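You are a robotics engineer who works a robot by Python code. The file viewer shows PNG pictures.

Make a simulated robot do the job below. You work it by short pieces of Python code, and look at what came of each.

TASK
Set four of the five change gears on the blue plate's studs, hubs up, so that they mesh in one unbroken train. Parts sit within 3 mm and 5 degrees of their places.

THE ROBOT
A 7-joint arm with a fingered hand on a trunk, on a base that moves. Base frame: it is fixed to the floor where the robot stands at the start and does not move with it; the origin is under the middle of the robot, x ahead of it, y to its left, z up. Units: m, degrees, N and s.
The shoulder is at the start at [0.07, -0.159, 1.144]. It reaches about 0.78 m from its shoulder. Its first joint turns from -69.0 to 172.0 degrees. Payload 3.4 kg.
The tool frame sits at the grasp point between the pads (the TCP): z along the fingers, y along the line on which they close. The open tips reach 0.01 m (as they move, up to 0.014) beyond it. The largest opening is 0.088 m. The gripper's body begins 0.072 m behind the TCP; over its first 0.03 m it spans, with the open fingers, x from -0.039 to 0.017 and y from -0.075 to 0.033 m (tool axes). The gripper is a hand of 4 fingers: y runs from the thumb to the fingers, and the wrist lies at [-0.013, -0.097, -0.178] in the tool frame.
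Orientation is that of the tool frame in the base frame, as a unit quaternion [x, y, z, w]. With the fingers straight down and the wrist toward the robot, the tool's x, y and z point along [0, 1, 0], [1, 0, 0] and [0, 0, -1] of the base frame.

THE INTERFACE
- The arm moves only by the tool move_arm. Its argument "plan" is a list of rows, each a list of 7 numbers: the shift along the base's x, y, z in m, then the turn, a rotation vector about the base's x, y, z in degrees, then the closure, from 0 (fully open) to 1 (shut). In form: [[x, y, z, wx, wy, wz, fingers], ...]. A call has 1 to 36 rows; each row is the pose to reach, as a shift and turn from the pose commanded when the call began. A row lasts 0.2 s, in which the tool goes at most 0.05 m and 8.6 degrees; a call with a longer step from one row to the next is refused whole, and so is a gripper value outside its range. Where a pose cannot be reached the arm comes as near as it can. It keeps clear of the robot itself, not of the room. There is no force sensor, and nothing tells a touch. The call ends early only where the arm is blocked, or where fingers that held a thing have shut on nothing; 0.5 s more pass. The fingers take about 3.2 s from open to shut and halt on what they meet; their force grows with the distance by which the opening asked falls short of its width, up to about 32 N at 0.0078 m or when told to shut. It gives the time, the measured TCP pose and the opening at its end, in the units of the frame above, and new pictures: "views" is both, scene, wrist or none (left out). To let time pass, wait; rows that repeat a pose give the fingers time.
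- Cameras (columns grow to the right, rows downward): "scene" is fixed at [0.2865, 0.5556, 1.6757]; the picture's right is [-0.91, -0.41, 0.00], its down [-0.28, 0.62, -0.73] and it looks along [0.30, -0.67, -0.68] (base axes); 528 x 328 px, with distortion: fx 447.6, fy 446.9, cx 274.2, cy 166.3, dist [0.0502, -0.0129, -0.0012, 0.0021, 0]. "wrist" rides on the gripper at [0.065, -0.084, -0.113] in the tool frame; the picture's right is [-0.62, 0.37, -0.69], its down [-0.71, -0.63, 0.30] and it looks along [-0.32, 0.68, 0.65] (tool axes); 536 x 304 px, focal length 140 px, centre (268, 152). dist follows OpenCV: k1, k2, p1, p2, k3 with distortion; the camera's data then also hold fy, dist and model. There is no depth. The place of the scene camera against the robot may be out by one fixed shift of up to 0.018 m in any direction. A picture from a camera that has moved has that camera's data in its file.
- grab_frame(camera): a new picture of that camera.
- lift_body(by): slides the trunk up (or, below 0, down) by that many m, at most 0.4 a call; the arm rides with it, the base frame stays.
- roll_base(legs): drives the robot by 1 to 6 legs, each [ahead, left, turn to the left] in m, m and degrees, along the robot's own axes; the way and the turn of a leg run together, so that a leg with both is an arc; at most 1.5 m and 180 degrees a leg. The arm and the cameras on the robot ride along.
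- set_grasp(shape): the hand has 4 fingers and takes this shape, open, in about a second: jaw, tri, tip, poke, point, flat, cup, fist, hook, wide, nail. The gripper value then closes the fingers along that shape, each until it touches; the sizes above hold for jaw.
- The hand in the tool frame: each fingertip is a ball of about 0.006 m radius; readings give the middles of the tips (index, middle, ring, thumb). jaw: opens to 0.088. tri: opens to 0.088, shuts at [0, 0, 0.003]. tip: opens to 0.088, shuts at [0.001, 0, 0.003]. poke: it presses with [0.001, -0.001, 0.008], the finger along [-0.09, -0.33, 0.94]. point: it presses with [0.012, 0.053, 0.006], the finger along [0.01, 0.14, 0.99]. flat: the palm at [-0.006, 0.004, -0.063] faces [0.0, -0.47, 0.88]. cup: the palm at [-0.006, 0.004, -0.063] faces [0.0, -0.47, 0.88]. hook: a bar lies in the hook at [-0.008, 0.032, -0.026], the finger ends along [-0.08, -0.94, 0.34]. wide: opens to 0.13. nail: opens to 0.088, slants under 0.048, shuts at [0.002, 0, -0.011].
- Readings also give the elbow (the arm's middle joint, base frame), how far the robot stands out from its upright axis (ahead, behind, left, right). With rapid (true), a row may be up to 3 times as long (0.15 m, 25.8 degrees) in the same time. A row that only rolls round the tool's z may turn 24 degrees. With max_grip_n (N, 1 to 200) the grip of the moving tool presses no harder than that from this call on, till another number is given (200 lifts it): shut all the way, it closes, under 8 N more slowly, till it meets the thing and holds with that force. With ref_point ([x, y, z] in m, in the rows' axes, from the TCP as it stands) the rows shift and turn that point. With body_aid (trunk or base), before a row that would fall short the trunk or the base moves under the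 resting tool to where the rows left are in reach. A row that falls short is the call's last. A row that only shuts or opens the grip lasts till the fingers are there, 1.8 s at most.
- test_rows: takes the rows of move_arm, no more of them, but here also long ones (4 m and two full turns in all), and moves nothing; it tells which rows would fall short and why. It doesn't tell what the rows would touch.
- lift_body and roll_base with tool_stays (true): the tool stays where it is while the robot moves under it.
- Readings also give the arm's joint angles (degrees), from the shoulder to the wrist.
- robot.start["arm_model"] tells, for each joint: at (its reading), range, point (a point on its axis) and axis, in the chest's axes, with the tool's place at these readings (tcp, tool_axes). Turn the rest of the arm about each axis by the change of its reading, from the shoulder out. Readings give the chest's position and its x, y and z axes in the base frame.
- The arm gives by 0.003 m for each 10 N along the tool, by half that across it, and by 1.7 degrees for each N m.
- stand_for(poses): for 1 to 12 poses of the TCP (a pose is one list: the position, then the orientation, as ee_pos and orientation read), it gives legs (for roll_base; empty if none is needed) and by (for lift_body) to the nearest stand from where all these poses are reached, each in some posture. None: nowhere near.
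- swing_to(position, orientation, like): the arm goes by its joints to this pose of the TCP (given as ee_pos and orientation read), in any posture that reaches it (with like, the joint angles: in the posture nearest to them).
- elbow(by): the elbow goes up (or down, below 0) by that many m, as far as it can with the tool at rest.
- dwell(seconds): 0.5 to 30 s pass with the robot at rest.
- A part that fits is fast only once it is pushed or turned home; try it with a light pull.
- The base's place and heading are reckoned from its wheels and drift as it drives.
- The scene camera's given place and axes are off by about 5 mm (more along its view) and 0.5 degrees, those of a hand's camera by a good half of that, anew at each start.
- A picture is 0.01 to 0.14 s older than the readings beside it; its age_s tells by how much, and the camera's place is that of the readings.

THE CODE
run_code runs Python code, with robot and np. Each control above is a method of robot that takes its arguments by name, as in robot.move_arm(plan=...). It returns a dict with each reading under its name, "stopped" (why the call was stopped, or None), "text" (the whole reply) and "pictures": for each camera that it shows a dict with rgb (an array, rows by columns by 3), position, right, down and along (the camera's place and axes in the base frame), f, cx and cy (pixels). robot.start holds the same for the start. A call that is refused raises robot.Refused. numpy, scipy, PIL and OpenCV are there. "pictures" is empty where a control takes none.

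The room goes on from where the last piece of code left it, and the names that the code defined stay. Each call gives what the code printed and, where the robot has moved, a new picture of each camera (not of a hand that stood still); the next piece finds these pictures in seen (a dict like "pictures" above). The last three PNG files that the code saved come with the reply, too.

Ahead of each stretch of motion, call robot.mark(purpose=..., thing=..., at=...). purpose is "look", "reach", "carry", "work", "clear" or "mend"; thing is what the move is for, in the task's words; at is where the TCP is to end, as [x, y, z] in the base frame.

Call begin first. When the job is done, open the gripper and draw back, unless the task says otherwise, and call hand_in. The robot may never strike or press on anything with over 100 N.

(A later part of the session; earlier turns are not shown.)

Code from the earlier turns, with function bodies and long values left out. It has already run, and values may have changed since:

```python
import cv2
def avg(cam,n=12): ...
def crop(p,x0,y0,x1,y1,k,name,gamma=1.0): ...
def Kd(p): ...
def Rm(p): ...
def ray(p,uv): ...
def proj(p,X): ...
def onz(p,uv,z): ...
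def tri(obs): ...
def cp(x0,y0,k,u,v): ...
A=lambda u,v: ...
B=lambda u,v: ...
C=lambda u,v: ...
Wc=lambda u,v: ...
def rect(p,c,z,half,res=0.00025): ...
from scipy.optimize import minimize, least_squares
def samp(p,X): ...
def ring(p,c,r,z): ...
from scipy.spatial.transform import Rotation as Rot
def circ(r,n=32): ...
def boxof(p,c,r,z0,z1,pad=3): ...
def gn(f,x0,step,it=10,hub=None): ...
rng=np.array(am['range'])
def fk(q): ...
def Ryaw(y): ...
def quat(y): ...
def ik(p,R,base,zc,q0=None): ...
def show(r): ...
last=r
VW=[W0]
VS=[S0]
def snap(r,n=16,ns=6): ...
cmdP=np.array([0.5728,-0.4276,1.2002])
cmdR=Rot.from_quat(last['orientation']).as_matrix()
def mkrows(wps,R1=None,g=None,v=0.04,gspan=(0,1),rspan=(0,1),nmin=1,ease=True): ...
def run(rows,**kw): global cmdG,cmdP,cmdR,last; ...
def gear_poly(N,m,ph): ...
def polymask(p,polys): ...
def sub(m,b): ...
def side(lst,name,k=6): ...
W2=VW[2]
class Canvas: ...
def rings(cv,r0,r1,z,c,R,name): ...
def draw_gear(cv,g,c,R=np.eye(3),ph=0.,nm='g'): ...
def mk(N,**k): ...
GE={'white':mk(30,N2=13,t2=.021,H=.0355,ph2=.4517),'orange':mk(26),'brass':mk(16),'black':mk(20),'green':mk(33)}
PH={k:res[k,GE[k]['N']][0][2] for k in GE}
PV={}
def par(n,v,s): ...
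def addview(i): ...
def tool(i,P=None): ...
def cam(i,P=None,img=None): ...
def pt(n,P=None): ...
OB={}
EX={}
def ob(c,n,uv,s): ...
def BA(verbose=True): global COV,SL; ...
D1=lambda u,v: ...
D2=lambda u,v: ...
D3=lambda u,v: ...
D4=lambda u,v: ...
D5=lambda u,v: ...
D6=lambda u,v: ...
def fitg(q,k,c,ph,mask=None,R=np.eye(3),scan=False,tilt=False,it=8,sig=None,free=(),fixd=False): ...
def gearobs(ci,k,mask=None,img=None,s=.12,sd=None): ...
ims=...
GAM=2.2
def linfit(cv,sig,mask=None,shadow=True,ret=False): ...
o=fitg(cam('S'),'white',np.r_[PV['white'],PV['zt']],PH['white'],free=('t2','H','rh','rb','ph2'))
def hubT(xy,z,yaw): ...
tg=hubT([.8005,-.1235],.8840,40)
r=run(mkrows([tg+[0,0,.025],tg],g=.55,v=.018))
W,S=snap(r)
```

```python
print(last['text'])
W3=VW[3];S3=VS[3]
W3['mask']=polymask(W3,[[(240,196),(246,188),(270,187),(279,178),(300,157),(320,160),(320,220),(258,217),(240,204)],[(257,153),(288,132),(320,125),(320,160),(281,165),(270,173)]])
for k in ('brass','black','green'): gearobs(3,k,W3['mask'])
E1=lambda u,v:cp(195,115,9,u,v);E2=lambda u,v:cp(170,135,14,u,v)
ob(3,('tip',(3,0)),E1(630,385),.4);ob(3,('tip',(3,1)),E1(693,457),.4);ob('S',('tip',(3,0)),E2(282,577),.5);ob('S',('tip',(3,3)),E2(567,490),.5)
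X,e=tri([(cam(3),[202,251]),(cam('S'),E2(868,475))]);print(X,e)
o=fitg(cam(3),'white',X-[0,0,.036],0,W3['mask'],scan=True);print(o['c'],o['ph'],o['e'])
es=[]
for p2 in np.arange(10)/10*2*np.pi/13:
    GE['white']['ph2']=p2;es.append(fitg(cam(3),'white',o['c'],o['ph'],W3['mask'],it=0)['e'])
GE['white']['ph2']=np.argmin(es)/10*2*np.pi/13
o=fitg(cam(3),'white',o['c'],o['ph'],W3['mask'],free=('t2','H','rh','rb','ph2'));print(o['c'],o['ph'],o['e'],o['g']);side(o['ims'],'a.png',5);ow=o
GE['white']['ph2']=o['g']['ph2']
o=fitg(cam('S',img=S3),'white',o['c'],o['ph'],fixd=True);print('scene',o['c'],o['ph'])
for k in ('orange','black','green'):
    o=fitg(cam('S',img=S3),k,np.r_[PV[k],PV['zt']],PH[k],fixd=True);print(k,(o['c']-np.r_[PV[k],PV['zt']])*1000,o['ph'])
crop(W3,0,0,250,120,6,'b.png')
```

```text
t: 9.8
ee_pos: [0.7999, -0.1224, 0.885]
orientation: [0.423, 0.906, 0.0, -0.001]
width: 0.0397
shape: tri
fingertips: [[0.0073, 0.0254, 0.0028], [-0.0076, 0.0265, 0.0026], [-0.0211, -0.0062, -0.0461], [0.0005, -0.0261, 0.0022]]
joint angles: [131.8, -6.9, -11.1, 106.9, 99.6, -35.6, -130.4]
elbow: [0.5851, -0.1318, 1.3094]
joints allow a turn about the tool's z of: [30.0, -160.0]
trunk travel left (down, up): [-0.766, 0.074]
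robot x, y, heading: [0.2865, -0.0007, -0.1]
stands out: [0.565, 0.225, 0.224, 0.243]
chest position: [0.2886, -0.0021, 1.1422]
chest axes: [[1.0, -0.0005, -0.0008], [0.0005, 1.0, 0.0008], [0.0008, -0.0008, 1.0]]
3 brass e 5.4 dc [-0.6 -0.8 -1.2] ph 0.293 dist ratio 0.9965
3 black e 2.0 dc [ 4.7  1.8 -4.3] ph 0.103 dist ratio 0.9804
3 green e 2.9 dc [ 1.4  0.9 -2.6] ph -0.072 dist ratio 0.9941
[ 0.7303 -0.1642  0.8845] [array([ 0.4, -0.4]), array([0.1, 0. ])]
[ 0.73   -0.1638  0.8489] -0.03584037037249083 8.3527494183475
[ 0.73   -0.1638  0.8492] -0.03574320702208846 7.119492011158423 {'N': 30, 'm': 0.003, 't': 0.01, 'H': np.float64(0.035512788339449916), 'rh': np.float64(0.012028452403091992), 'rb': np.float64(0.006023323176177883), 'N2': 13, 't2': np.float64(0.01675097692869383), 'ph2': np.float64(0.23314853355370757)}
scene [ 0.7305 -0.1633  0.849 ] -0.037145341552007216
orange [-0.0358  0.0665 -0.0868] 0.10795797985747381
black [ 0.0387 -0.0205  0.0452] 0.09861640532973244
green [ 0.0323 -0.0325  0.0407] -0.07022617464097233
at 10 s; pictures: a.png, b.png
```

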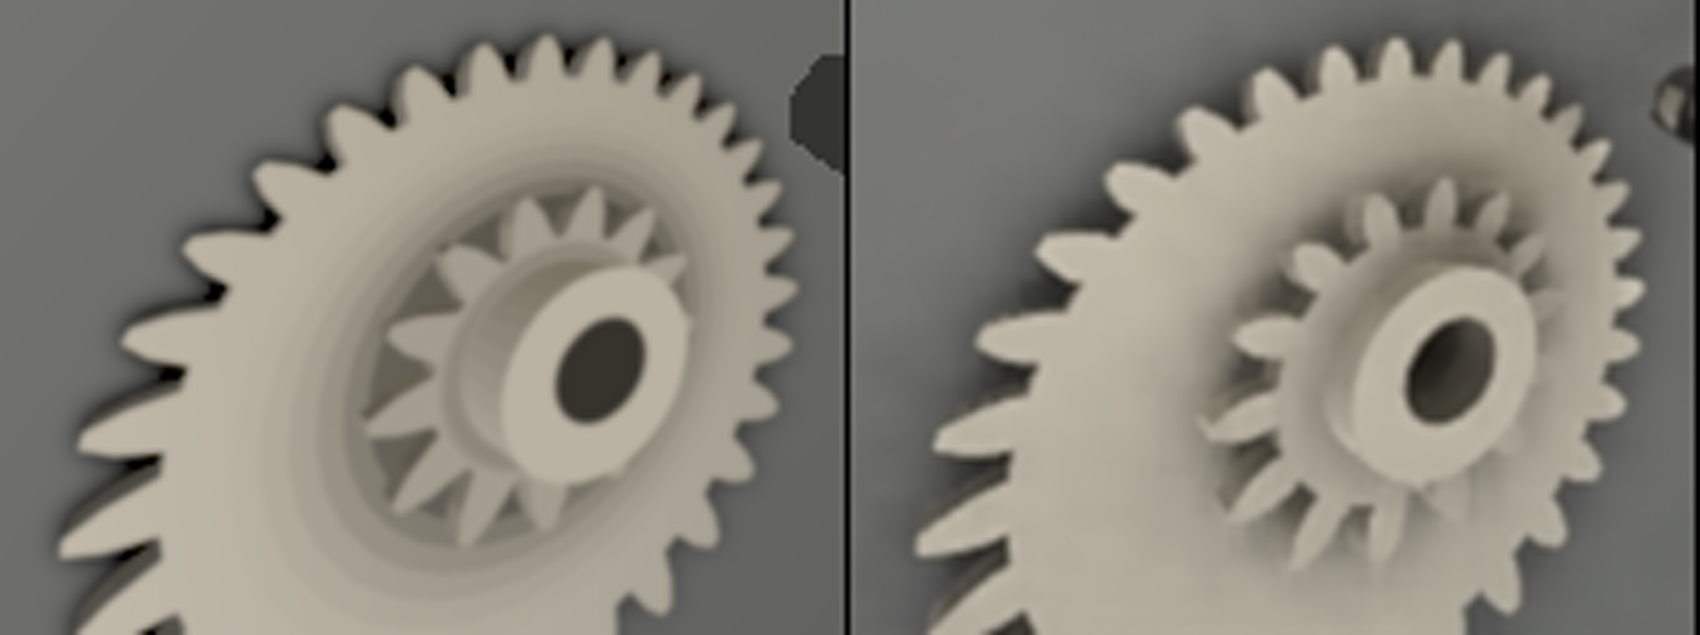

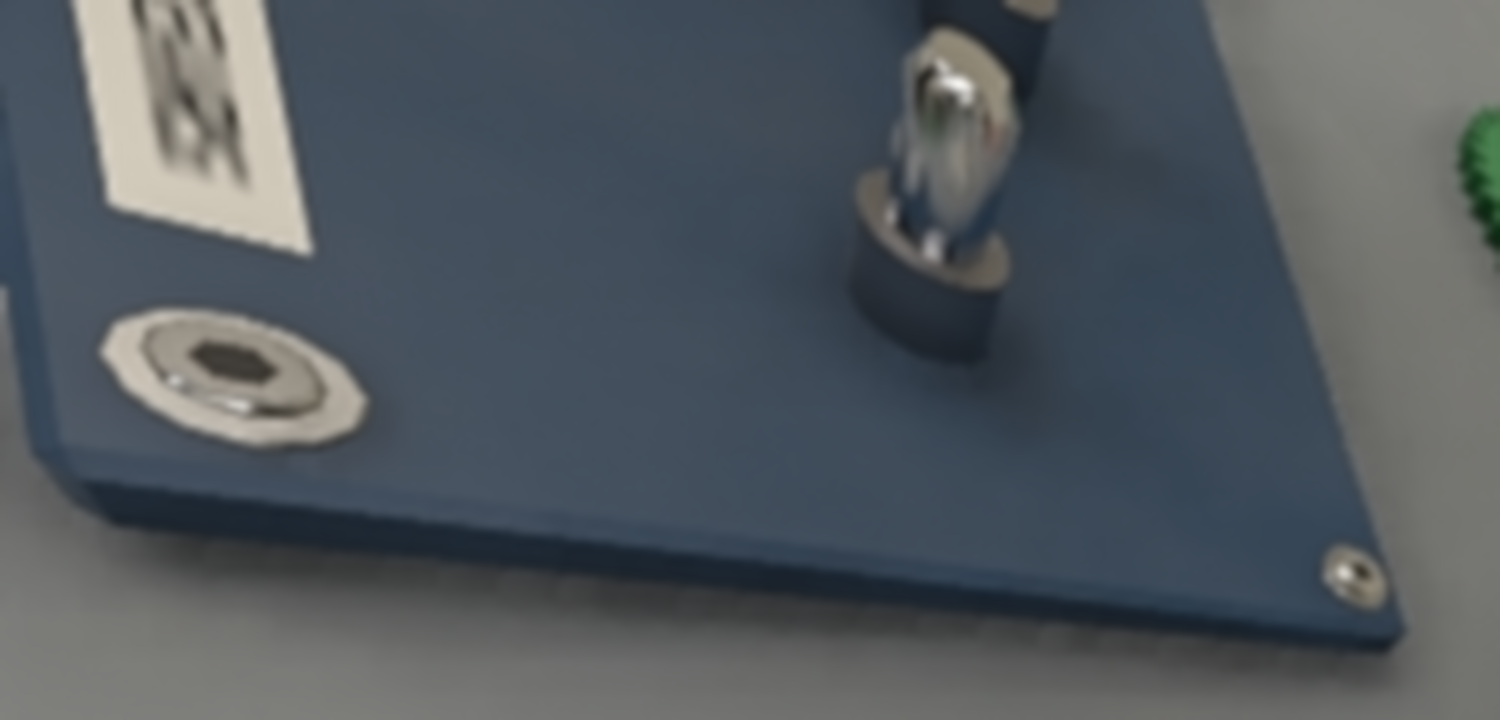

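```python
TP=dict(bl=0.10,ha=1.0,hf=1.25)
def gear_poly(N,m,ph):
    rp=m*N/2;al=np.radians(20);rb=rp*np.cos(al);rf=rp-TP['hf']*m;ra=rp+TP['ha']*m
    rr=np.array([rf,max(rb,rp-.6*m),rp+.1*m,rp+.55*m,ra]);ar=np.arccos(np.minimum(1,rb/rr))
    ha=np.pi/(2*N)-TP['bl']*m/rp+np.tan(al)-al-(np.tan(ar)-ar)
    r_=np.r_[rr,rr[::-1]];a=(ph+np.arange(N)*2*np.pi/N)[:,None]+np.r_[-ha,ha[::-1]]
    return np.c_[(r_*np.cos(a)).ravel(),(r_*np.sin(a)).ravel()]
GE['white'].update(t2=.022)
for g in GE.values(): g.update(rh=.012,rb=.006)
q=cam(3);box=boxof(q,ow['c'],.05,.849,.867)
def f(x,ret=False):
    g=dict(GE['white']);g.update(ph2=x[4],t2=x[5],H=x[6]);TP.update(bl=x[7],ha=x[8],hf=x[9])
    cv=Canvas(q,box,ss=6);draw_gear(cv,g,x[:3],ph=x[3]);return linfit(cv,.58,mask=sub(W3['mask'],box),ret=ret)
x,e=gn(f,np.r_[ow['c'],ow['ph'],.233,.022,.036,.1,1,1.25],[2e-4,2e-4,2e-4,.005,.01,4e-4,3e-4,.04,.05,.05],10,hub=10);print(x,e);side(f(x,True),'a.png',5)
GE['white']['ph2']=x[4]
F1=lambda u,v:cp(0,0,6,u,v)
for n,uv in {('k0','wash'):F1(1355,577),('k0','hex'):F1(1359,570),('k1','wash'):F1(235,376),('k1','hex'):F1(233,361),('s1','top'):F1(969,63)}.items(): ob(3,n,uv,.4)
GE['white2']=GE['white'];par('white2',x[:2],.05);PH['white2']=x[3]
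gearobs(3,'white2',W3['mask']);gearobs('S','white2',img=S3)
for ci,ks in (('S',['white','orange','brass','black','green']),(1,['white','brass','orange','black']),(2,['white','brass','black','green']),(3,['brass','black','green'])):
    for k in ks: o=gearobs(ci,k,VW[ci].get('mask') if ci!='S' else None)
BA()
tg=hubT(PV['white2'],PV['zt'][0]+.0338,40)
rows=mkrows([cmdP+[-.012,-.007,.022],(cmdP+tg)/2+[0,0,.036],tg+[0,0,.022],tg],g=.5,v=.02)
print(rows,robot.test_rows(plan=rows.tolist())['text'])
```

```text
[ 0.7302 -0.164   0.8484 -0.0356  0.2324  0.0169  0.0357  0.0484  1.0054  1.2892] 7.004933303332805
3 white2 e 7.6 dc [ 0.   0.  -1.2] ph -0.035 dist ratio 0.9925
S white2 e 8.9 dc [ 3.6 -4.6 -6.6] ph -0.038 dist ratio 0.9927
S white e 6.8 dc [ 1.4 -1.8 -2.2] ph 0.165 dist ratio 0.9973
S orange e 3.9 dc [  8.7  -8.9 -10.5] ph 0.107 dist ratio 0.9873
S brass e 4.2 dc [ 3.1 -4.9 -4.6] ph 0.293 dist ratio 0.9942
S black e 3.4 dc [ 6.6 -5.5 -8. ] ph 0.099 dist ratio 0.9902
S green e 3.4 dc [ 4.  -2.4 -5.1] ph -0.07 dist ratio 0.9938
1 white e 4.3 dc [-0.9 -0.8  1.3] ph 0.166 dist ratio 1.003
1 brass e 2.3 dc [ 14.1   4.5 -19.1] ph 0.292 dist ratio 0.9595
1 orange e 2.9 dc [ 7.2  3.2 -6.4] ph 0.09 dist ratio 0.9857
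1 black e 2.2 dc [ 13.8  11.4 -13.9] ph 0.099 dist ratio 0.9705
2 white e 5.7 dc [-0.2 -0.1  0.5] ph 0.165 dist ratio 1.0023
2 brass e 4.5 dc [ 0.2 -0.2 -0.4] ph 0.293 dist ratio 0.9981
2 black e 2.3 dc [ 5.7  3.  -4.5] ph 0.102 dist ratio 0.9781
2 green e 2.6 dc [ 2.5  3.1 -2. ] ph -0.071 dist ratio 0.9897
3 brass e 5.3 dc [-0.1 -1.3 -1.7] ph 0.292 dist ratio 0.9928
3 black e 2.0 dc [ 5.3  2.1 -4.6] ph 0.104 dist ratio 0.9784
3 green e 2.9 dc [ 2.1  1.8 -3. ] ph -0.071 dist ratio 0.9913
cost 96.2 n 172
sc [-5.6  3.6 -0.3 -0.9  4.2 -0.9] +- [3.8 2.9 3.4 2.4 3.5 2.3]
mt [ 1.3 -2.3 -0.9  3.8 -3.5  7. ] +- [0.6 0.7 0.7 2.7 2.5 2.4]
v0 [-3.1 -4.4 -0.3 -0.4  0.5 -2.1] +- [3.  3.1 1.  1.7 1.7 5.1]
v1 [-0.2 -0.1 -0.2 -0.   1.  -0.8] +- [0.6 0.6 0.6 1.6 1.6 1.5]
v2 [-0.1 -0.3 -0.4  0.5 -0.5  0.3] +- [0.4 0.4 0.4 1.4 1.7 1.4]
zt [849.4] +- [0.9]
t [10.] +- [0.]
H [24.2] +- [0.2]
Hw [36.] +- [0.5]
white [ 800.5 -124.2] +- [0.8 0.5]
orange [ 967.7 -136.3] +- [1.2 0.8]
brass [ 819.7 -256.5] +- [1.  0.6]
black [944.8  11. ] +- [1.1 0.8]
green [925.3 175.6] +- [1.3 1.1]
k0 [790.9 -10.2] +- [0.9 0.7]
k1 [661.1 -27.2] +- [0.8 0.7]
k2 [628.2 227.2] +- [1.4 1.2]
k3 [758.4 243.5] +- [1.4 1.2]
zp [11.7] +- [0.5]
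hk [2.8] +- [0.3]
hs [41.] +- [0.5]
s1 [717.8  17.4] +- [0.9 0.8]
s2 [730.5  85.4] +- [1. 1.]
s3 [696.7 134.5] +- [1.3 1.2]
s4 [714.7 201.5] +- [1.5 1.2]
wi [-335.8 -418.7 -115.3] +- [321.4 257.  256.9]
gs [997.2] +- [2.6]
v3 [ 0.3  0.5  0.7  0.5 -1.   0.6] +- [0.4 0.4 0.4 1.4 1.6 1.4]
white2 [ 730.3 -163.8] +- [0.8 0.5]
  res 3 ('white2', 'bore') [-6.07 -2.55] 0.3
  res S ('white2', 'bore') [0.24 3.12] 0.3
[[-0.0017 -0.001   0.0049  0.      0.      0.      0.5455]
 [-0.0053 -0.0031  0.0127  0.      0.      0.      0.5409]
 [-0.0113 -0.0066  0.0212  0.      0.      0.      0.5364]
 [-0.0205 -0.0119  0.0295  0.      0.      0.      0.5318]
 [-0.0327 -0.0188  0.0354  0.      0.      0.      0.5273]
 [-0.0468 -0.0268  0.0341  0.      0.      0.      0.5227]
 [-0.062  -0.0356  0.0291  0.      0.      0.      0.5182]
 [-0.0699 -0.0401  0.0226  0.      0.      0.      0.5136]
 [-0.0702 -0.0403  0.0145  0.      0.      0.      0.5091]
 [-0.0702 -0.0403  0.0051  0.      0.      0.      0.5045]
 [-0.0702 -0.0403 -0.0008  0.      0.      0.      0.5   ]] every row is in reach
fingertips at the last pose, as now bent (base frame): [[0.745, -0.141, 0.881], [0.755, -0.152, 0.881], [0.739, -0.183, 0.93], [0.71, -0.18, 0.882]]
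at 10 s; pictures: scene, wrist, a.png
```

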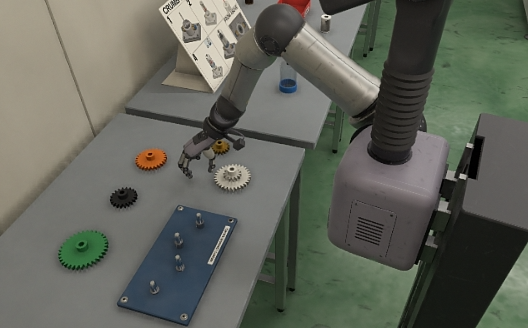

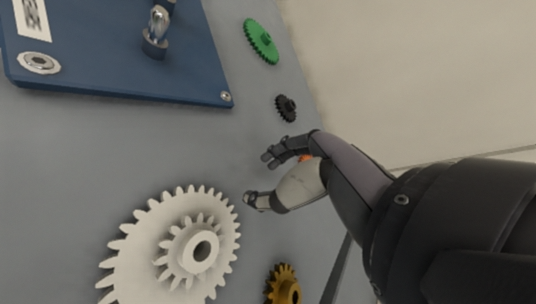

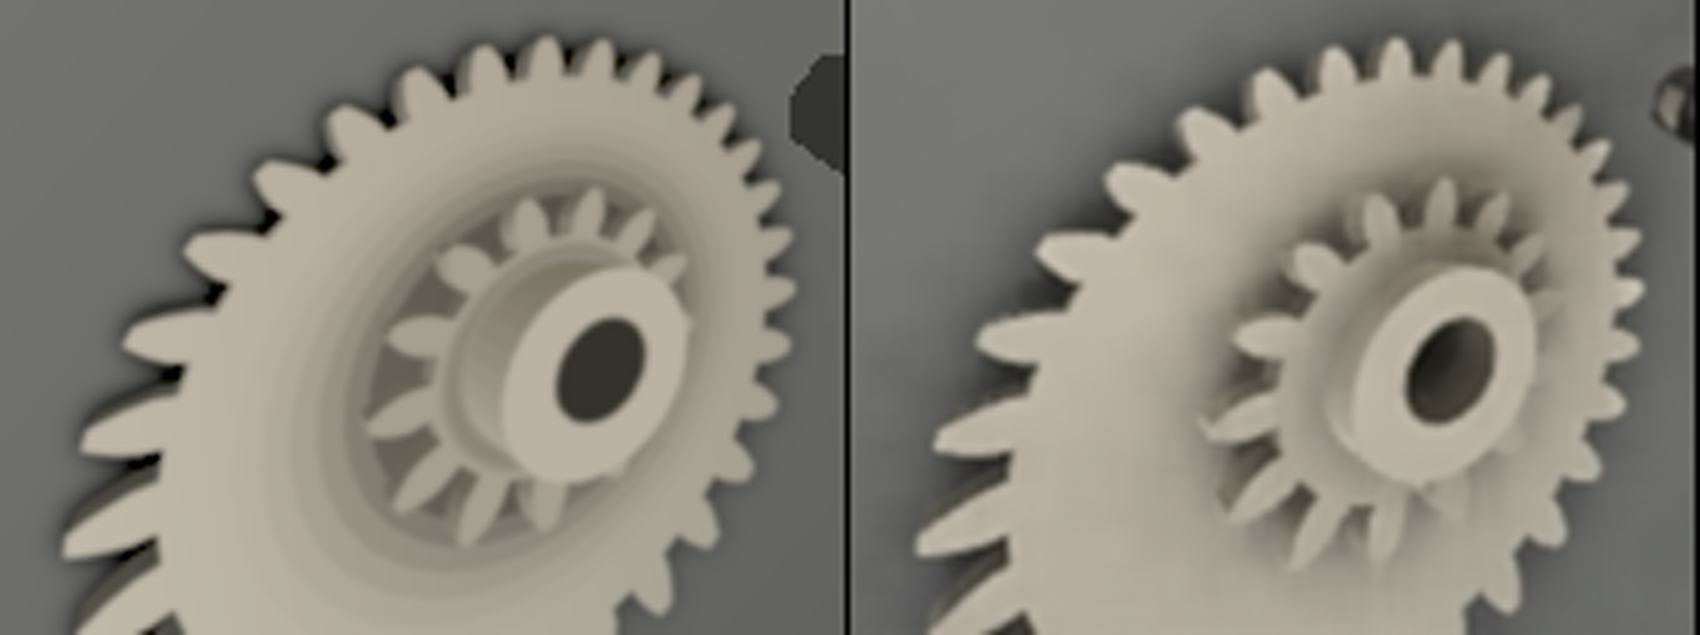

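```python
_pt=pt
def pt(n,P=None):
    P=PV if P is None else P
    if n[0]=='white2' and n[1]=='bore': return np.r_[P['white2'],P['zt']+P['Hw']]
    return _pt(n,P)
BA(False);print(PV['white2'],PV['zt'])
tg=hubT(PV['white2'],PV['zt'][0]+.0338,40)
robot.mark(purpose='mend',thing='white compound change gear, which moved away',at=tg.tolist())
rows=mkrows([cmdP+[-.012,-.007,.022],(cmdP+tg)/2+[0,0,.038],tg+[0,0,.026],tg],g=.5,v=.02)
r=run(rows);W,S=snap(r);addview(4)
crop(W,195,115,325,235,9,'a.png');crop(S,200,135,265,205,14,'b.png')
```

```text
cost 26.5 n 172
[ 0.7302 -0.1636] [0.8493]
cmd [ 0.7296 -0.1641  0.8831] meas-cmd mm [-0.0522  0.924   1.2661] rot [-0.01  0.26  0.1 ]
stopped None
t 12.4
ee_pos [0.7295, -0.1632, 0.8844]
orientation [0.422, 0.907, -0.001, -0.002]
width 0.0426
fingertips [[0.0073, 0.0268, 0.0023], [-0.0076, 0.0283, 0.0031], [-0.0211, -0.0062, -0.0461], [-0.0001, -0.0281, 0.002]]
joint angles [137.0, -2.0, -15.9, 122.6, 106.2, -40.4, -148.3]
elbow [0.5684, -0.1563, 1.3265]
robot x, y, heading [0.2865, -0.0007, -0.1]
chest position [0.2883, -0.0022, 1.1438]
view 4
at 12 s; pictures: scene, wrist, a.png, b.png
```

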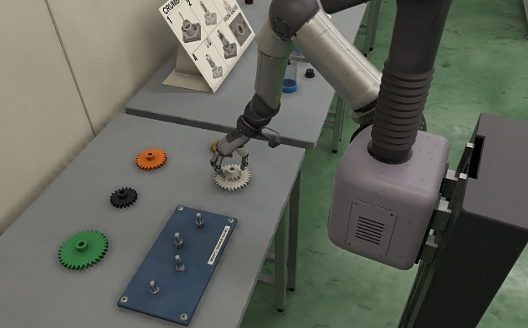

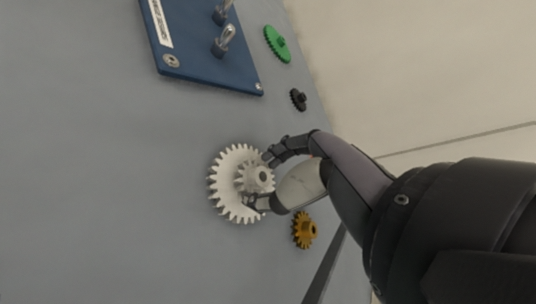

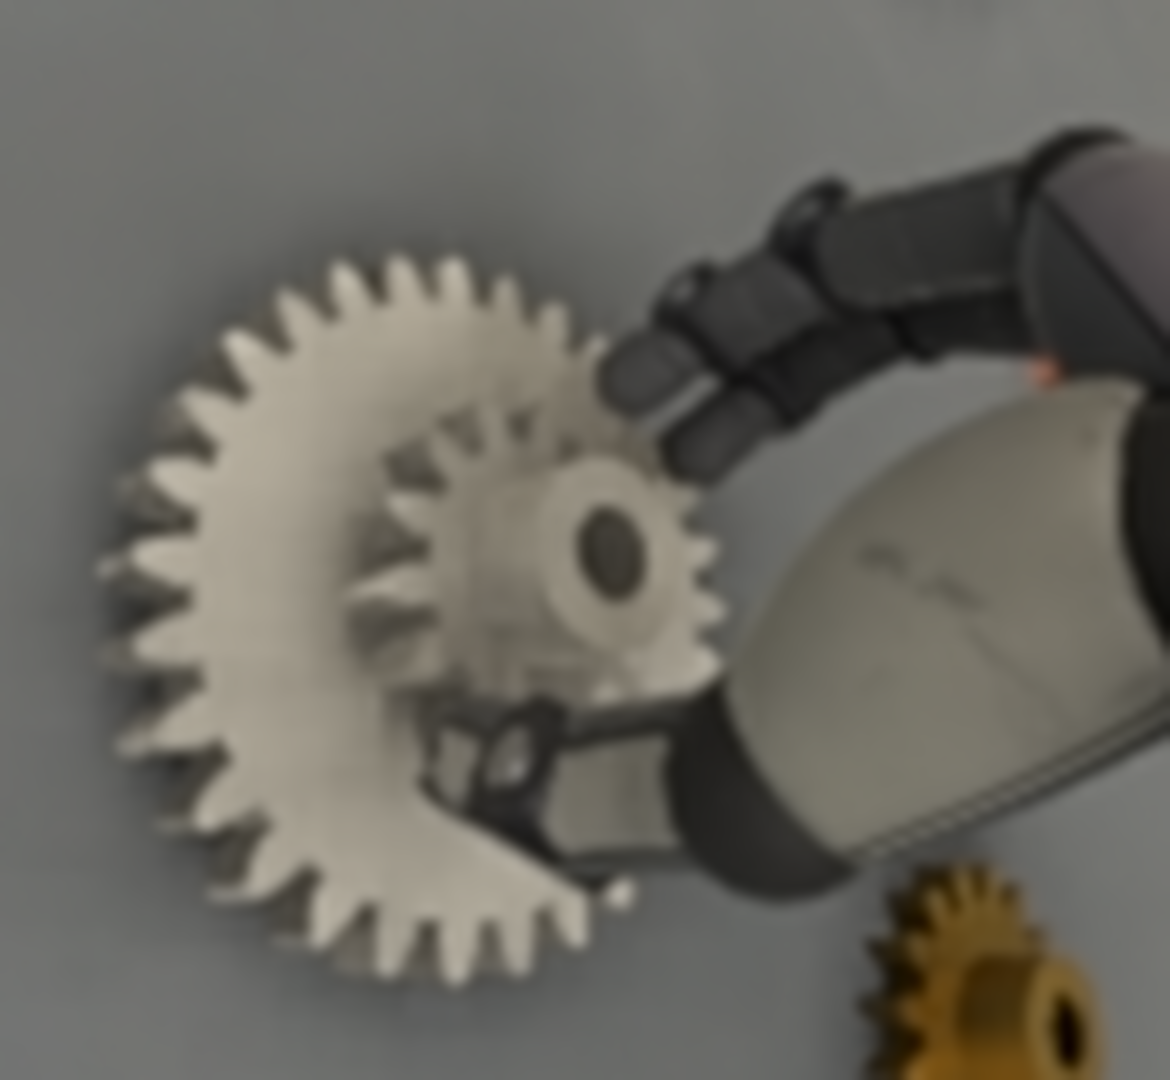

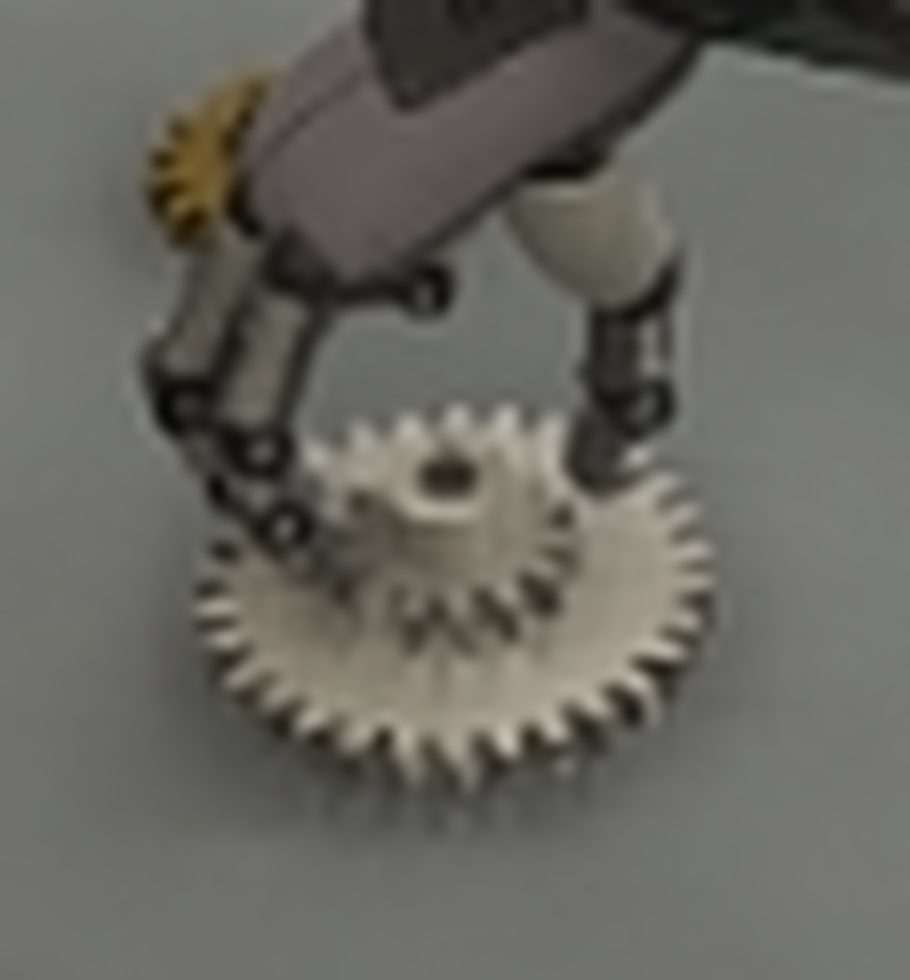

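```python
def handmask(i):
    q=cam(i);m=np.ones((304,536),np.uint8);T_=[proj(q,pt(('tip',(i,j)))) for j in (0,1,3)]
    I=lambda a:tuple(int(round(v)) for v in a)
    cv2.line(m,I(T_[0]),(296,143),0,15);cv2.line(m,I(T_[0]+[8,-7]),(288,140),0,15);cv2.line(m,I(T_[1]),(298,150),0,14)
    cv2.line(m,I(T_[2]),(275,202),0,18);cv2.line(m,I(T_[2]+[7,2]),(275,203),0,23)
    cv2.fillPoly(m,[np.array([(268,190),(278,174),(298,158),(290,135),(312,126),(350,135),(400,170),(460,152),(536,155),(536,304),(365,304),(345,240),(322,200),(290,215),(272,218)])],0)
    VW[i]['mask']=m.astype(bool);return VW[i]['mask']
def scenemask(i):
    q=cam('S');p,R=tool(i);m=np.ones((328,528),np.uint8);F=np.array(VW[i]['rd']['fingertips'])
    def cap(a,b,r):
        A_,B_=p+R@np.array(a),p+R@np.array(b);w=2*r*q['f']/np.dot(A_-q['position'],q['along'])+2
        cv2.line(m,tuple(np.round(proj(q,A_)).astype(int).tolist()),tuple(np.round(proj(q,B_)).astype(int).tolist()),0,int(round(w)))
    for j in (0,1):
        k=F[j]+[0,.019,-.028];cap(F[j],k,.009);cap(k,[F[j][0],.028,-.07],.012)
    cap(F[3],[.002,-.033,-.018],.008);cap([.002,-.031,-.014],[.002,-.033,-.045],.011);cap([0,-.033,-.045],[0,-.025,-.08],.018)
    cap([-.01,.015,-.075],[-.01,-.06,-.13],.035);cap([-.01,-.06,-.13],[-.013,-.1,-.18],.05);cap([.065,-.084,-.113],[0,-.06,-.13],.025);cap(F[2],F[2]+[0,.03,0],.014)
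    VS[i]['mask']=m.astype(bool);return VS[i]['mask']
def fitscrew(ci,k,img=None,mask=None,s=.2):
    q=cam(ci,img=img);c=np.r_[PV[k],PV['zt']+PV['zp']];box=boxof(q,c,.008,c[2],c[2]+.003,2);I3=np.eye(3)
    cv=Canvas(q,box);cv.flat(circ(.0095),.001,c,I3,cv.lab(a=1));m=cv.basis(.3)[...,1]>.3
    if mask is not None:m&=sub(mask,box)
    def f(x,ret=False):
        cv=Canvas(q,box,duv=x);cv.flat(circ(.0072),.0007,c,I3,cv.lab(w=1));cv.prism(circ(.005),.0007,.0028,c,I3,'k',xy1=circ(.0042));cv.flat(circ(.0021),.0028,c,I3,cv.lab(h=1))
        return linfit(cv,.58 if ci!='S' else .3,m,shadow=False,ret=ret)
    gr=[np.array([a,b]) for a in (-1.,0,1) for b in (-1.,0,1)];x=gr[np.argmin([np.mean(f(g)**2) for g in gr])]
    x,e=gn(f,x,[.25,.25],8,hub=10);ob(ci,(k,'wash'),proj(q,pt((k,'wash')))+x,s);OB.pop((ci,(k,'hex')),None);print(ci,k,x.round(2),round(e,1));return f(x,True)
m=handmask(4);ims=[]
for k in ('white2','brass','black','green'): o=gearobs(4,k,m);ims+=list(o['ims'])
ob(4,('tip',(4,0)),E1(638,378),.4);ob(4,('tip',(4,1)),E1(700,446),.4)
side(ims,'a.png',4);ims=[]
for ci,ks in (('S',[0,1,2,3]),(1,[0,1]),(2,[0,1]),(3,[0,1]),(4,[0,1])):
    for k in ks: ims+=list(fitscrew(ci,f'k{k}'))
side(ims,'b.png',3)
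BA(False);p,R=tool(4);print(PV['v4']*1000,PV['mt']*1000,'hub top in tool',R.T@(pt(('white2','bore'))-p)*1000)
m=scenemask(4);crop(VS[4]['rgb']*(.6+.4*m[...,None]),200,125,275,205,10,'c.png')
```

```text
4 white2 e 5.4 dc [ 0.  -0.2 -0.7] ph -0.037 dist ratio 0.9967
4 brass e 3.4 dc [ 2.  -0.8 -2.2] ph 0.292 dist ratio 0.9884
4 black e 1.6 dc [ 6.8  3.  -3.8] ph 0.104 dist ratio 0.9794
4 green e 3.0 dc [ 3.8  3.3 -2.8] ph -0.07 dist ratio 0.9886
S k0 [ 0.02 -0.05] 4.1
S k1 [0.07 0.21] 4.2
S k2 [0. 0.] 4.8
S k3 [-0.01 -0.03] 4.6
1 k0 [-0.06 -0.05] 2.2
1 k1 [-0.06 -0.03] 2.3
2 k0 [0.18 0.  ] 4.3
2 k1 [ 0.23 -0.09] 5.7
3 k0 [0.17 0.14] 4.4
3 k1 [0.33 0.29] 7.1
4 k0 [-0.4   0.51] 3.8
4 k1 [0.6  1.23] 3.3
cost 29.7 n 182
[-0.2575  0.091   0.7069  0.2634 -0.0601  0.534 ] [ 1.2978 -2.298  -0.9054  3.9729 -3.7202  6.8411] hub top in tool [-0.3318  0.9753 -1.0607]
at 12 s; pictures: a.png, b.png, c.png
```

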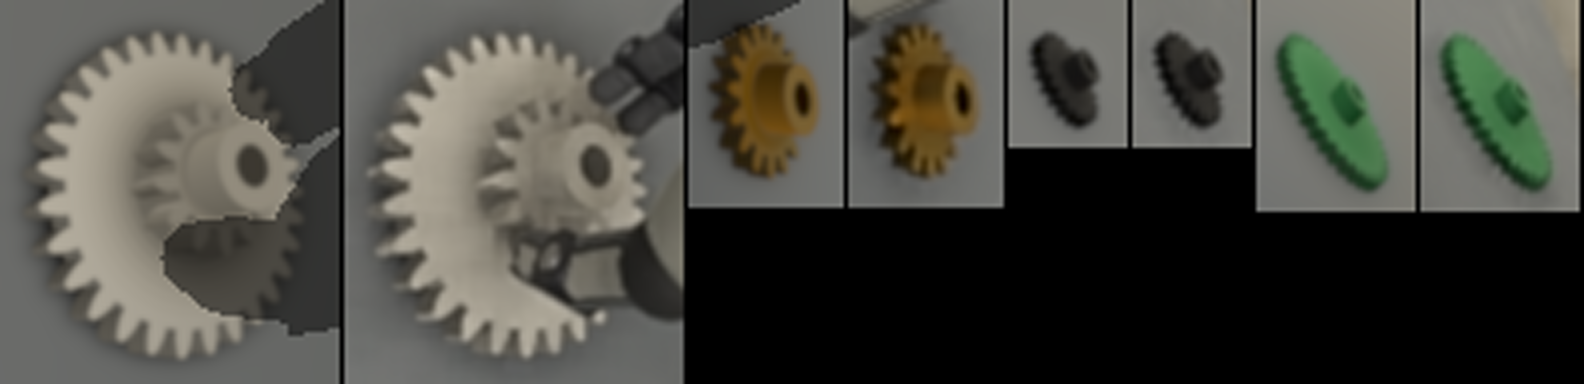

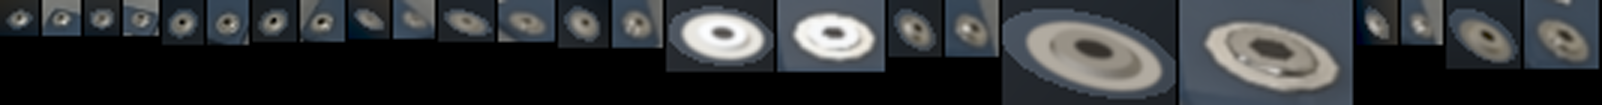

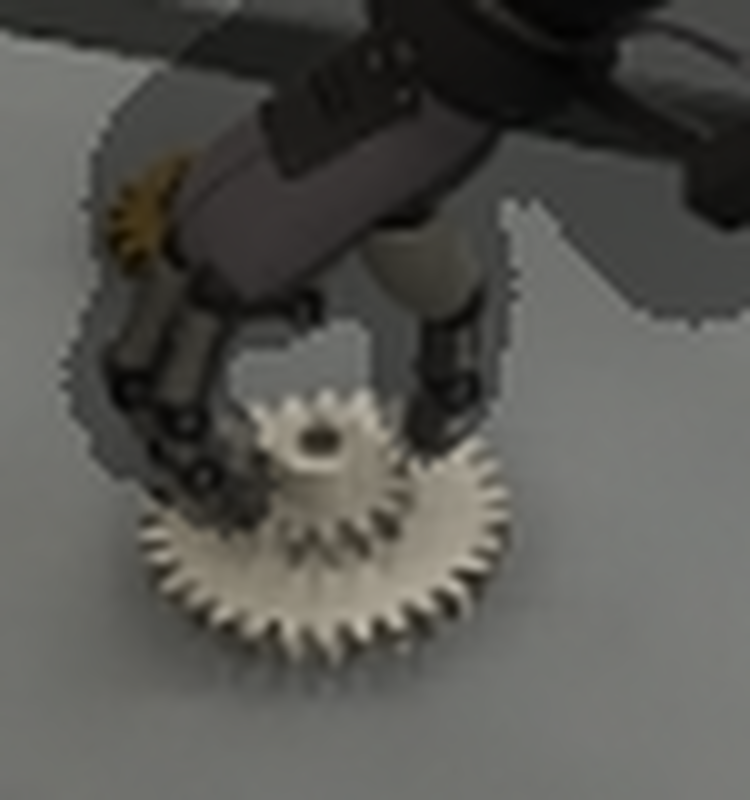

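```python
robot.mark(purpose='reach',thing='white compound change gear',at=(cmdP+[0,0,-.002]).tolist())
r=run([[0,0,-.002,0,0,0,.56],[0,0,-.002,0,0,0,1]],max_grip_n=14);W,S=snap(r);addview(5)
crop(W,195,115,325,235,9,'a.png');crop(S,200,135,265,205,14,'b.png')
m=handmask(5)
for k in ('brass','black','green'): o=gearobs(5,k,m)
for k in ('k0','k1'): fitscrew(5,k)
BA(False);print(PV['v5']*1000)
o=fitg(cam(5),'white',np.r_[PV['white2'],PV['zt']],PH['white2'],m,tilt=True,scan=True);p,R=tool(5)
print(o['c'],o['x'][3:],o['e'],R.T@(o['c']-p)*1000);side(o['ims'],'c.png',8)
```

```text
cmd [ 0.7296 -0.1641  0.8811] meas-cmd mm [-0.1522  0.624   1.7661] rot [0.05 0.1  0.1 ]
stopped None
t 14.5
ee_pos [0.7294, -0.1635, 0.8829]
orientation [0.422, 0.907, 0.0, -0.001]
width 0.0176
fingertips [[0.0065, 0.0146, 0.0027], [-0.0067, 0.0144, 0.004], [-0.0206, -0.0058, -0.0515], [-0.0002, -0.0157, 0.0023]]
joint angles [136.6, -2.0, -15.8, 122.4, 106.6, -40.5, -148.8]
elbow [0.5678, -0.1574, 1.3284]
robot x, y, heading [0.2865, -0.0007, -0.1]
chest position [0.2882, -0.0022, 1.1438]
view 5
5 brass e 3.3 dc [ 2.1 -1.2 -1.5] ph 0.291 dist ratio 0.9889
5 black e 1.7 dc [ 6.6  3.3 -2.8] ph 0.107 dist ratio 0.9804
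5 green e 2.9 dc [ 2.7  2.4 -1.6] ph -0.071 dist ratio 0.9919
5 k0 [0.4  0.27] 3.0
5 k1 [0.36 0.56] 3.3
cost 32.6 n 201
[-0.2307  0.2324  0.1316  0.2319 -0.1523  0.1703]
[ 0.7297 -0.1638  0.8494] [-0.0009  0.0041  0.0023] 5.441623502449494 [-0.2116  0.3188 31.8583]
at 15 s; pictures: scene, wrist, a.png, b.png, c.png
```

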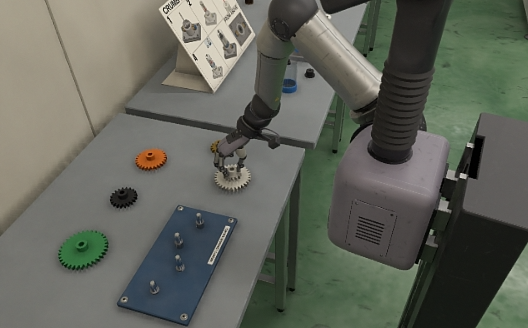

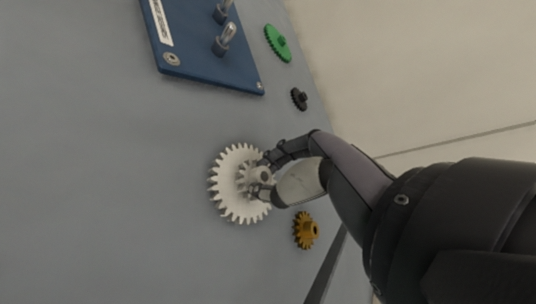

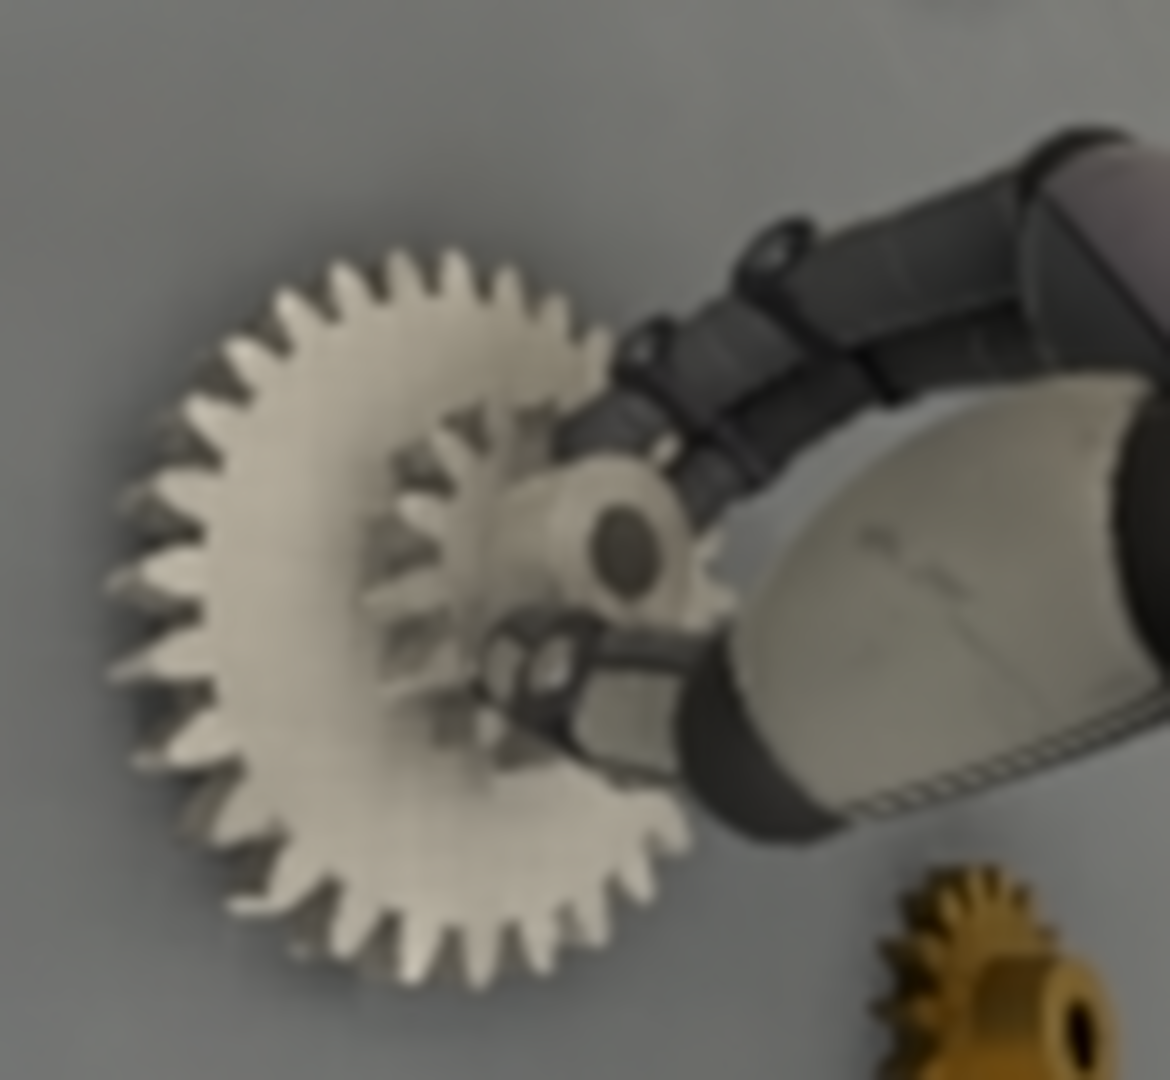

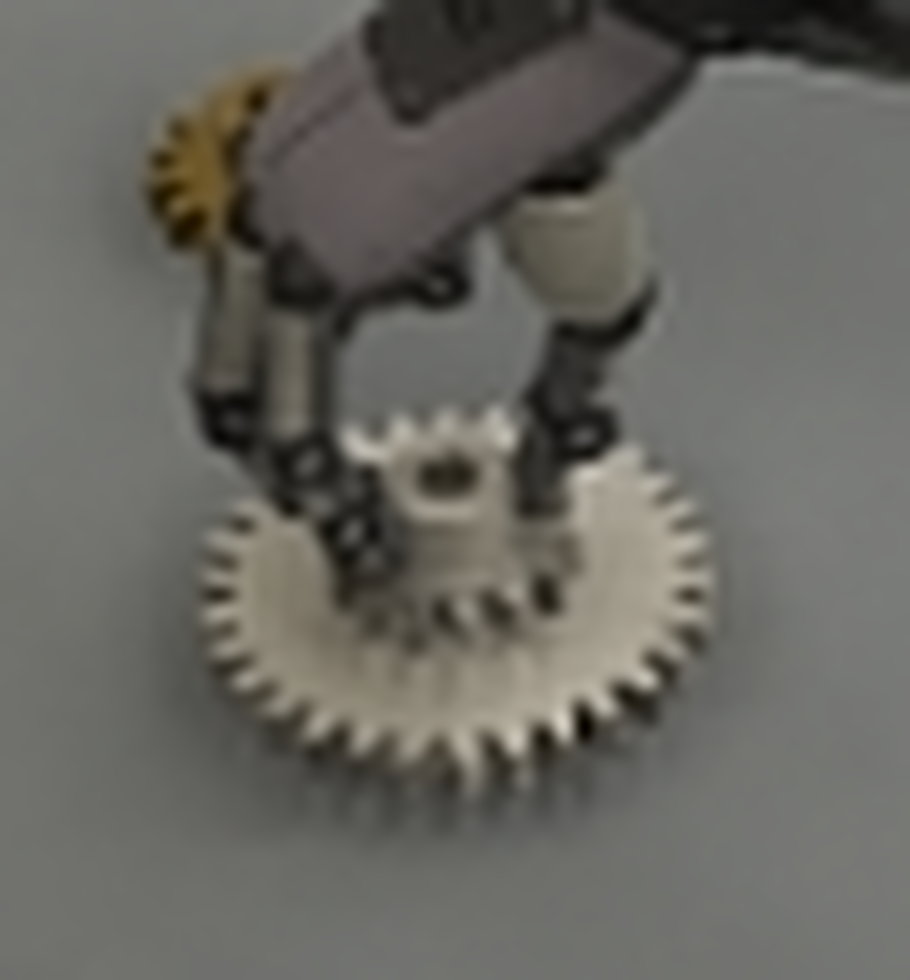

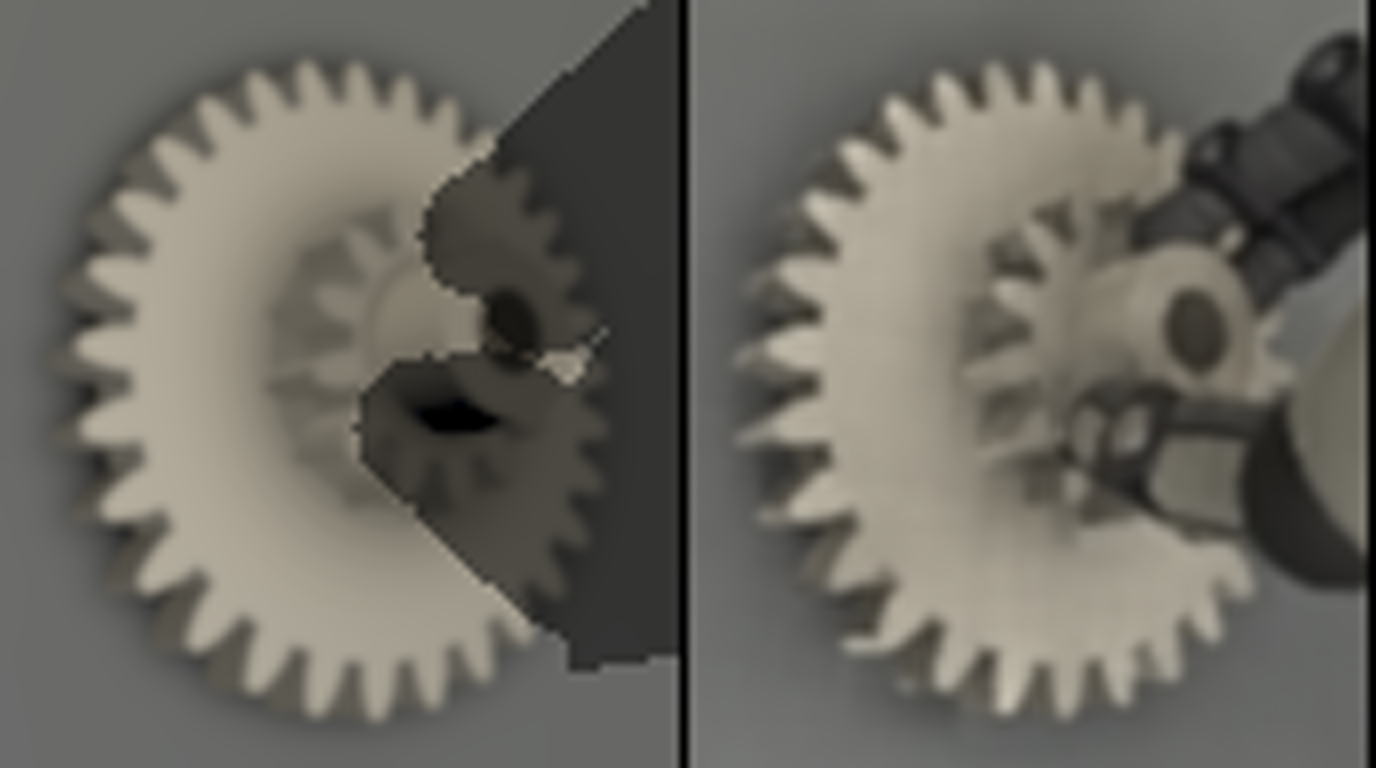

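```python
def predict(p,R):
    VW.append(dict(VW[-1]));i=len(VW)-1;VW[i]['cmd']=(np.array(p),R);P=dict(PV);P[f'v{i}']=np.zeros(6);q=cam(i,P);VW.pop()
    print({k:proj(q,pt((k,w))).round(0).tolist() for k,w in [('s1','top'),('s2','top'),('s3','top'),('s4','top'),('k0','wash'),('k1','wash'),('k2','wash'),('k3','wash'),('green','disc'),('black','disc')]})
mid=np.array([.706,.045,.960]);predict(mid,cmdR);predict([.697,.1345,.938],cmdR)
rows=mkrows([cmdP+[0,0,.03],[.724,-.10,.957],mid],v=.035)
t=robot.test_rows(plan=rows.tolist()+[list(np.r_[np.array([.697,.1345,z])-cmdP,0,0,0,1]) for z in (.945,.895)])['text'];print(t)
if t.startswith('every'):
    robot.mark(purpose='carry',thing='white compound change gear',at=[.697,.1345,.896])
    r=run(rows);W,S=snap(r);addview(6)
    crop(W,0,0,400,304,4,'a.png');crop(S,110,150,270,328,7,'b.png')
```

```text
{'s1': [244.0, 202.0], 's2': [242.0, 155.0], 's3': [217.0, 124.0], 's4': [217.0, 92.0], 'k0': [265.0, 207.0], 'k1': [196.0, 254.0], 'k2': [146.0, 69.0], 'k3': [227.0, 88.0], 'green': [282.0, 127.0], 'black': [301.0, 182.0]}
{'s1': [275.0, 273.0], 's2': [269.0, 213.0], 's3': [243.0, 182.0], 's4': [239.0, 137.0], 'k0': [289.0, 257.0], 'k1': [223.0, 345.0], 'k2': [163.0, 122.0], 'k3': [245.0, 123.0], 'green': [298.0, 154.0], 'black': [320.0, 214.0]}
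would fall short: row 12, 13 (row 12: the arm would meet the robot's body; short by 0.064 m and 0.0 degrees; another posture of the arm reaches the last pose; with body_aid the robot looks for a place from which the rows are in reach)
fingertips at the last pose, as now bent (base frame): [[0.703, 0.15, 0.893], [0.712, 0.14, 0.893], [0.706, 0.116, 0.948], [0.685, 0.126, 0.894]]
at 15 s; pictures: scene, wrist
```

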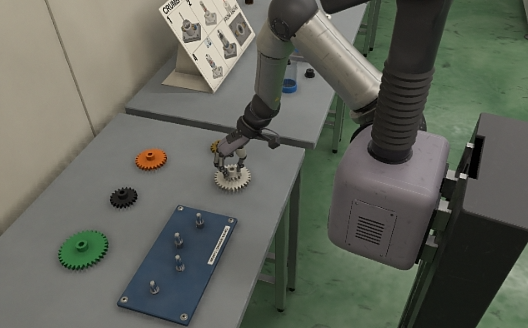

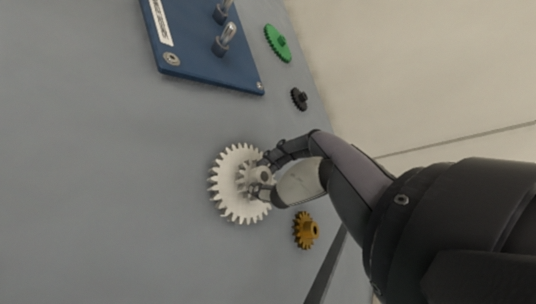

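```python
def relrow(p,yaw,g=1): return list(np.r_[np.array(p)-cmdP,Rot.from_matrix(Ryaw(yaw)@cmdR.T).as_rotvec(degrees=True),g])
for yaw in (0,20,40,55,70,85):
    plan=[relrow(cmdP+[0,0,.03],40),relrow([.724,-.10,.957],40+(yaw-40)*.3)]+[relrow([.706,y,.95],yaw) for y in (.0,.03,.06,.09)]+[relrow([.697,.1345,.94],yaw),relrow([.697,.1345,.894],yaw),relrow([.697,.1345,.94],yaw),relrow([.715,.2015,.93],yaw),relrow([.715,.2015,.88],yaw)]
    print(yaw,robot.test_rows(plan=plan)['text'].split('\n')[0])
base=[.288,-.002,0];zc=1.143
def ikz(p,R,q0,ez=None,j3=None):
    pl=np.array(p)-[base[0],base[1],zc]
    def f(q):
        a,b,P=fk(q);return np.r_[(a-pl)*1000,Rot.from_matrix(b@R.T).as_rotvec()*200,(q-q0)*.003,0 if j3 is None else q[2]-j3]
    r=least_squares(f,np.clip(q0,rng[:,0]+.1,rng[:,1]-.1),bounds=(rng[:,0],rng[:,1]),max_nfev=100)
    return r.x,np.linalg.norm(r.fun[:6]),fk(r.x)[2][3]+[base[0],base[1],zc]
for nm,p in (('here',cmdP+[0,0,.05]),('s3',[.697,.1345,.93]),('s4',[.715,.2015,.92])):
    q=np.array(last['joint angles'])
    for j3 in (-15,0,15,30,45,60,75):
        q,e,el=ikz(p,Ryaw(40),q,j3=j3);print(nm,q.round(0),round(e,1),el.round(3))
```

```text
0 would fall short: row 3, 4, 5, 6, 7, 8, 9, 10, 11 (row 3: the arm would meet the robot's body; short by 0.058 m and 16.0 degrees; the last pose is in reach with the trunk moved by 0.05 m; with body_aid the robot looks for a place from which the rows are in reach)
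20 would fall short: row 3, 4, 5, 6, 7, 8, 9, 10, 11 (row 3: the arm would meet the robot's body; short by 0.023 m and 3.0 degrees; the last pose is in reach with the trunk moved by -0.1 m; with body_aid the robot looks for a place from which the rows are in reach)
40 every row is in reach
55 would fall short: row 7, 8, 10, 11 (row 7: the arm would meet the robot's body; short by 0.007 m and 0.0 degrees; another posture of the arm reaches the last pose; with body_aid the robot looks for a place from which the rows are in reach)
70 every row is in reach
85 would fall short: row 10 (row 10: the arm would meet the robot's body; short by 0.035 m and 0.0 degrees; another posture of the arm reaches the last pose; with body_aid the robot looks for a place from which the rows are in reach)
here [ 147.    1.  -15.  125.   94.  -35. -138.] 0.0 [ 0.532 -0.172  1.364]
here [ 152.   34.   -0.  125.   38.   -5. -100.] 0.0 [ 0.493 -0.315  1.335]
here [147.  58.  15. 125. -85. -21.  11.] 0.0 [ 0.465 -0.392  1.26 ]
here [137.  69.  30. 125. -92. -33.  11.] 0.0 [ 0.454 -0.415  1.21 ]
here [125.  74.  45. 125. -95. -39.  10.] 0.0 [ 0.449 -0.423  1.182]
here [111.  77.  60. 125. -97. -43.  10.] 0.0 [ 0.446 -0.426  1.163]
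here [ 97.  78.  75. 125. -99. -46.   9.] 0.0 [ 0.444 -0.427  1.148]
s3 [ 151.  -23.   30.  115.  142.  -11. -143.] 12.1 [ 0.504 -0.037  1.35 ]
s3 [ 151.  -23.   31.  115.  149.  -10. -150.] 8.3 [ 0.503 -0.036  1.351]
s3 [ 151.  -23.   32.  115.  158.  -10. -158.] 4.5 [ 0.502 -0.036  1.351]
s3 [ 151.  -23.   32.  116.  164.   -9. -164.] 1.7 [ 0.5   -0.036  1.352]
s3 [ 151.  -23.   33.  115.  164.   -9. -164.] 2.4 [ 0.499 -0.035  1.353]
s3 [ 152.  -23.   33.  115.  164.   -8. -164.] 4.4 [ 0.498 -0.035  1.354]
s3 [ 152.  -23.   33.  115.  164.   -8. -163.] 6.5 [ 0.497 -0.035  1.354]
s4 [139. -23.  36. 100.  60.   6. -64.] 13.0 [ 0.54  -0.034  1.318]
s4 [139. -23.  37. 100.  67.   7. -71.] 9.4 [ 0.54  -0.034  1.318]
s4 [139. -23.  38. 100.  72.   9. -75.] 5.8 [ 0.54  -0.034  1.318]
s4 [139. -23.  39. 100.  75.  10. -78.] 2.3 [ 0.54  -0.033  1.317]
s4 [132. -16.  45. 100.  76.  20. -88.] 0.0 [ 0.568 -0.064  1.304]
s4 [ 114.   -2.   60.  100.   68.   40. -101.] 0.0 [ 0.618 -0.123  1.245]
s4 [  98.    5.   75.  100.   60.   56. -111.] 0.0 [ 0.638 -0.154  1.173]
at 15 s; pictures: scene, wrist
```

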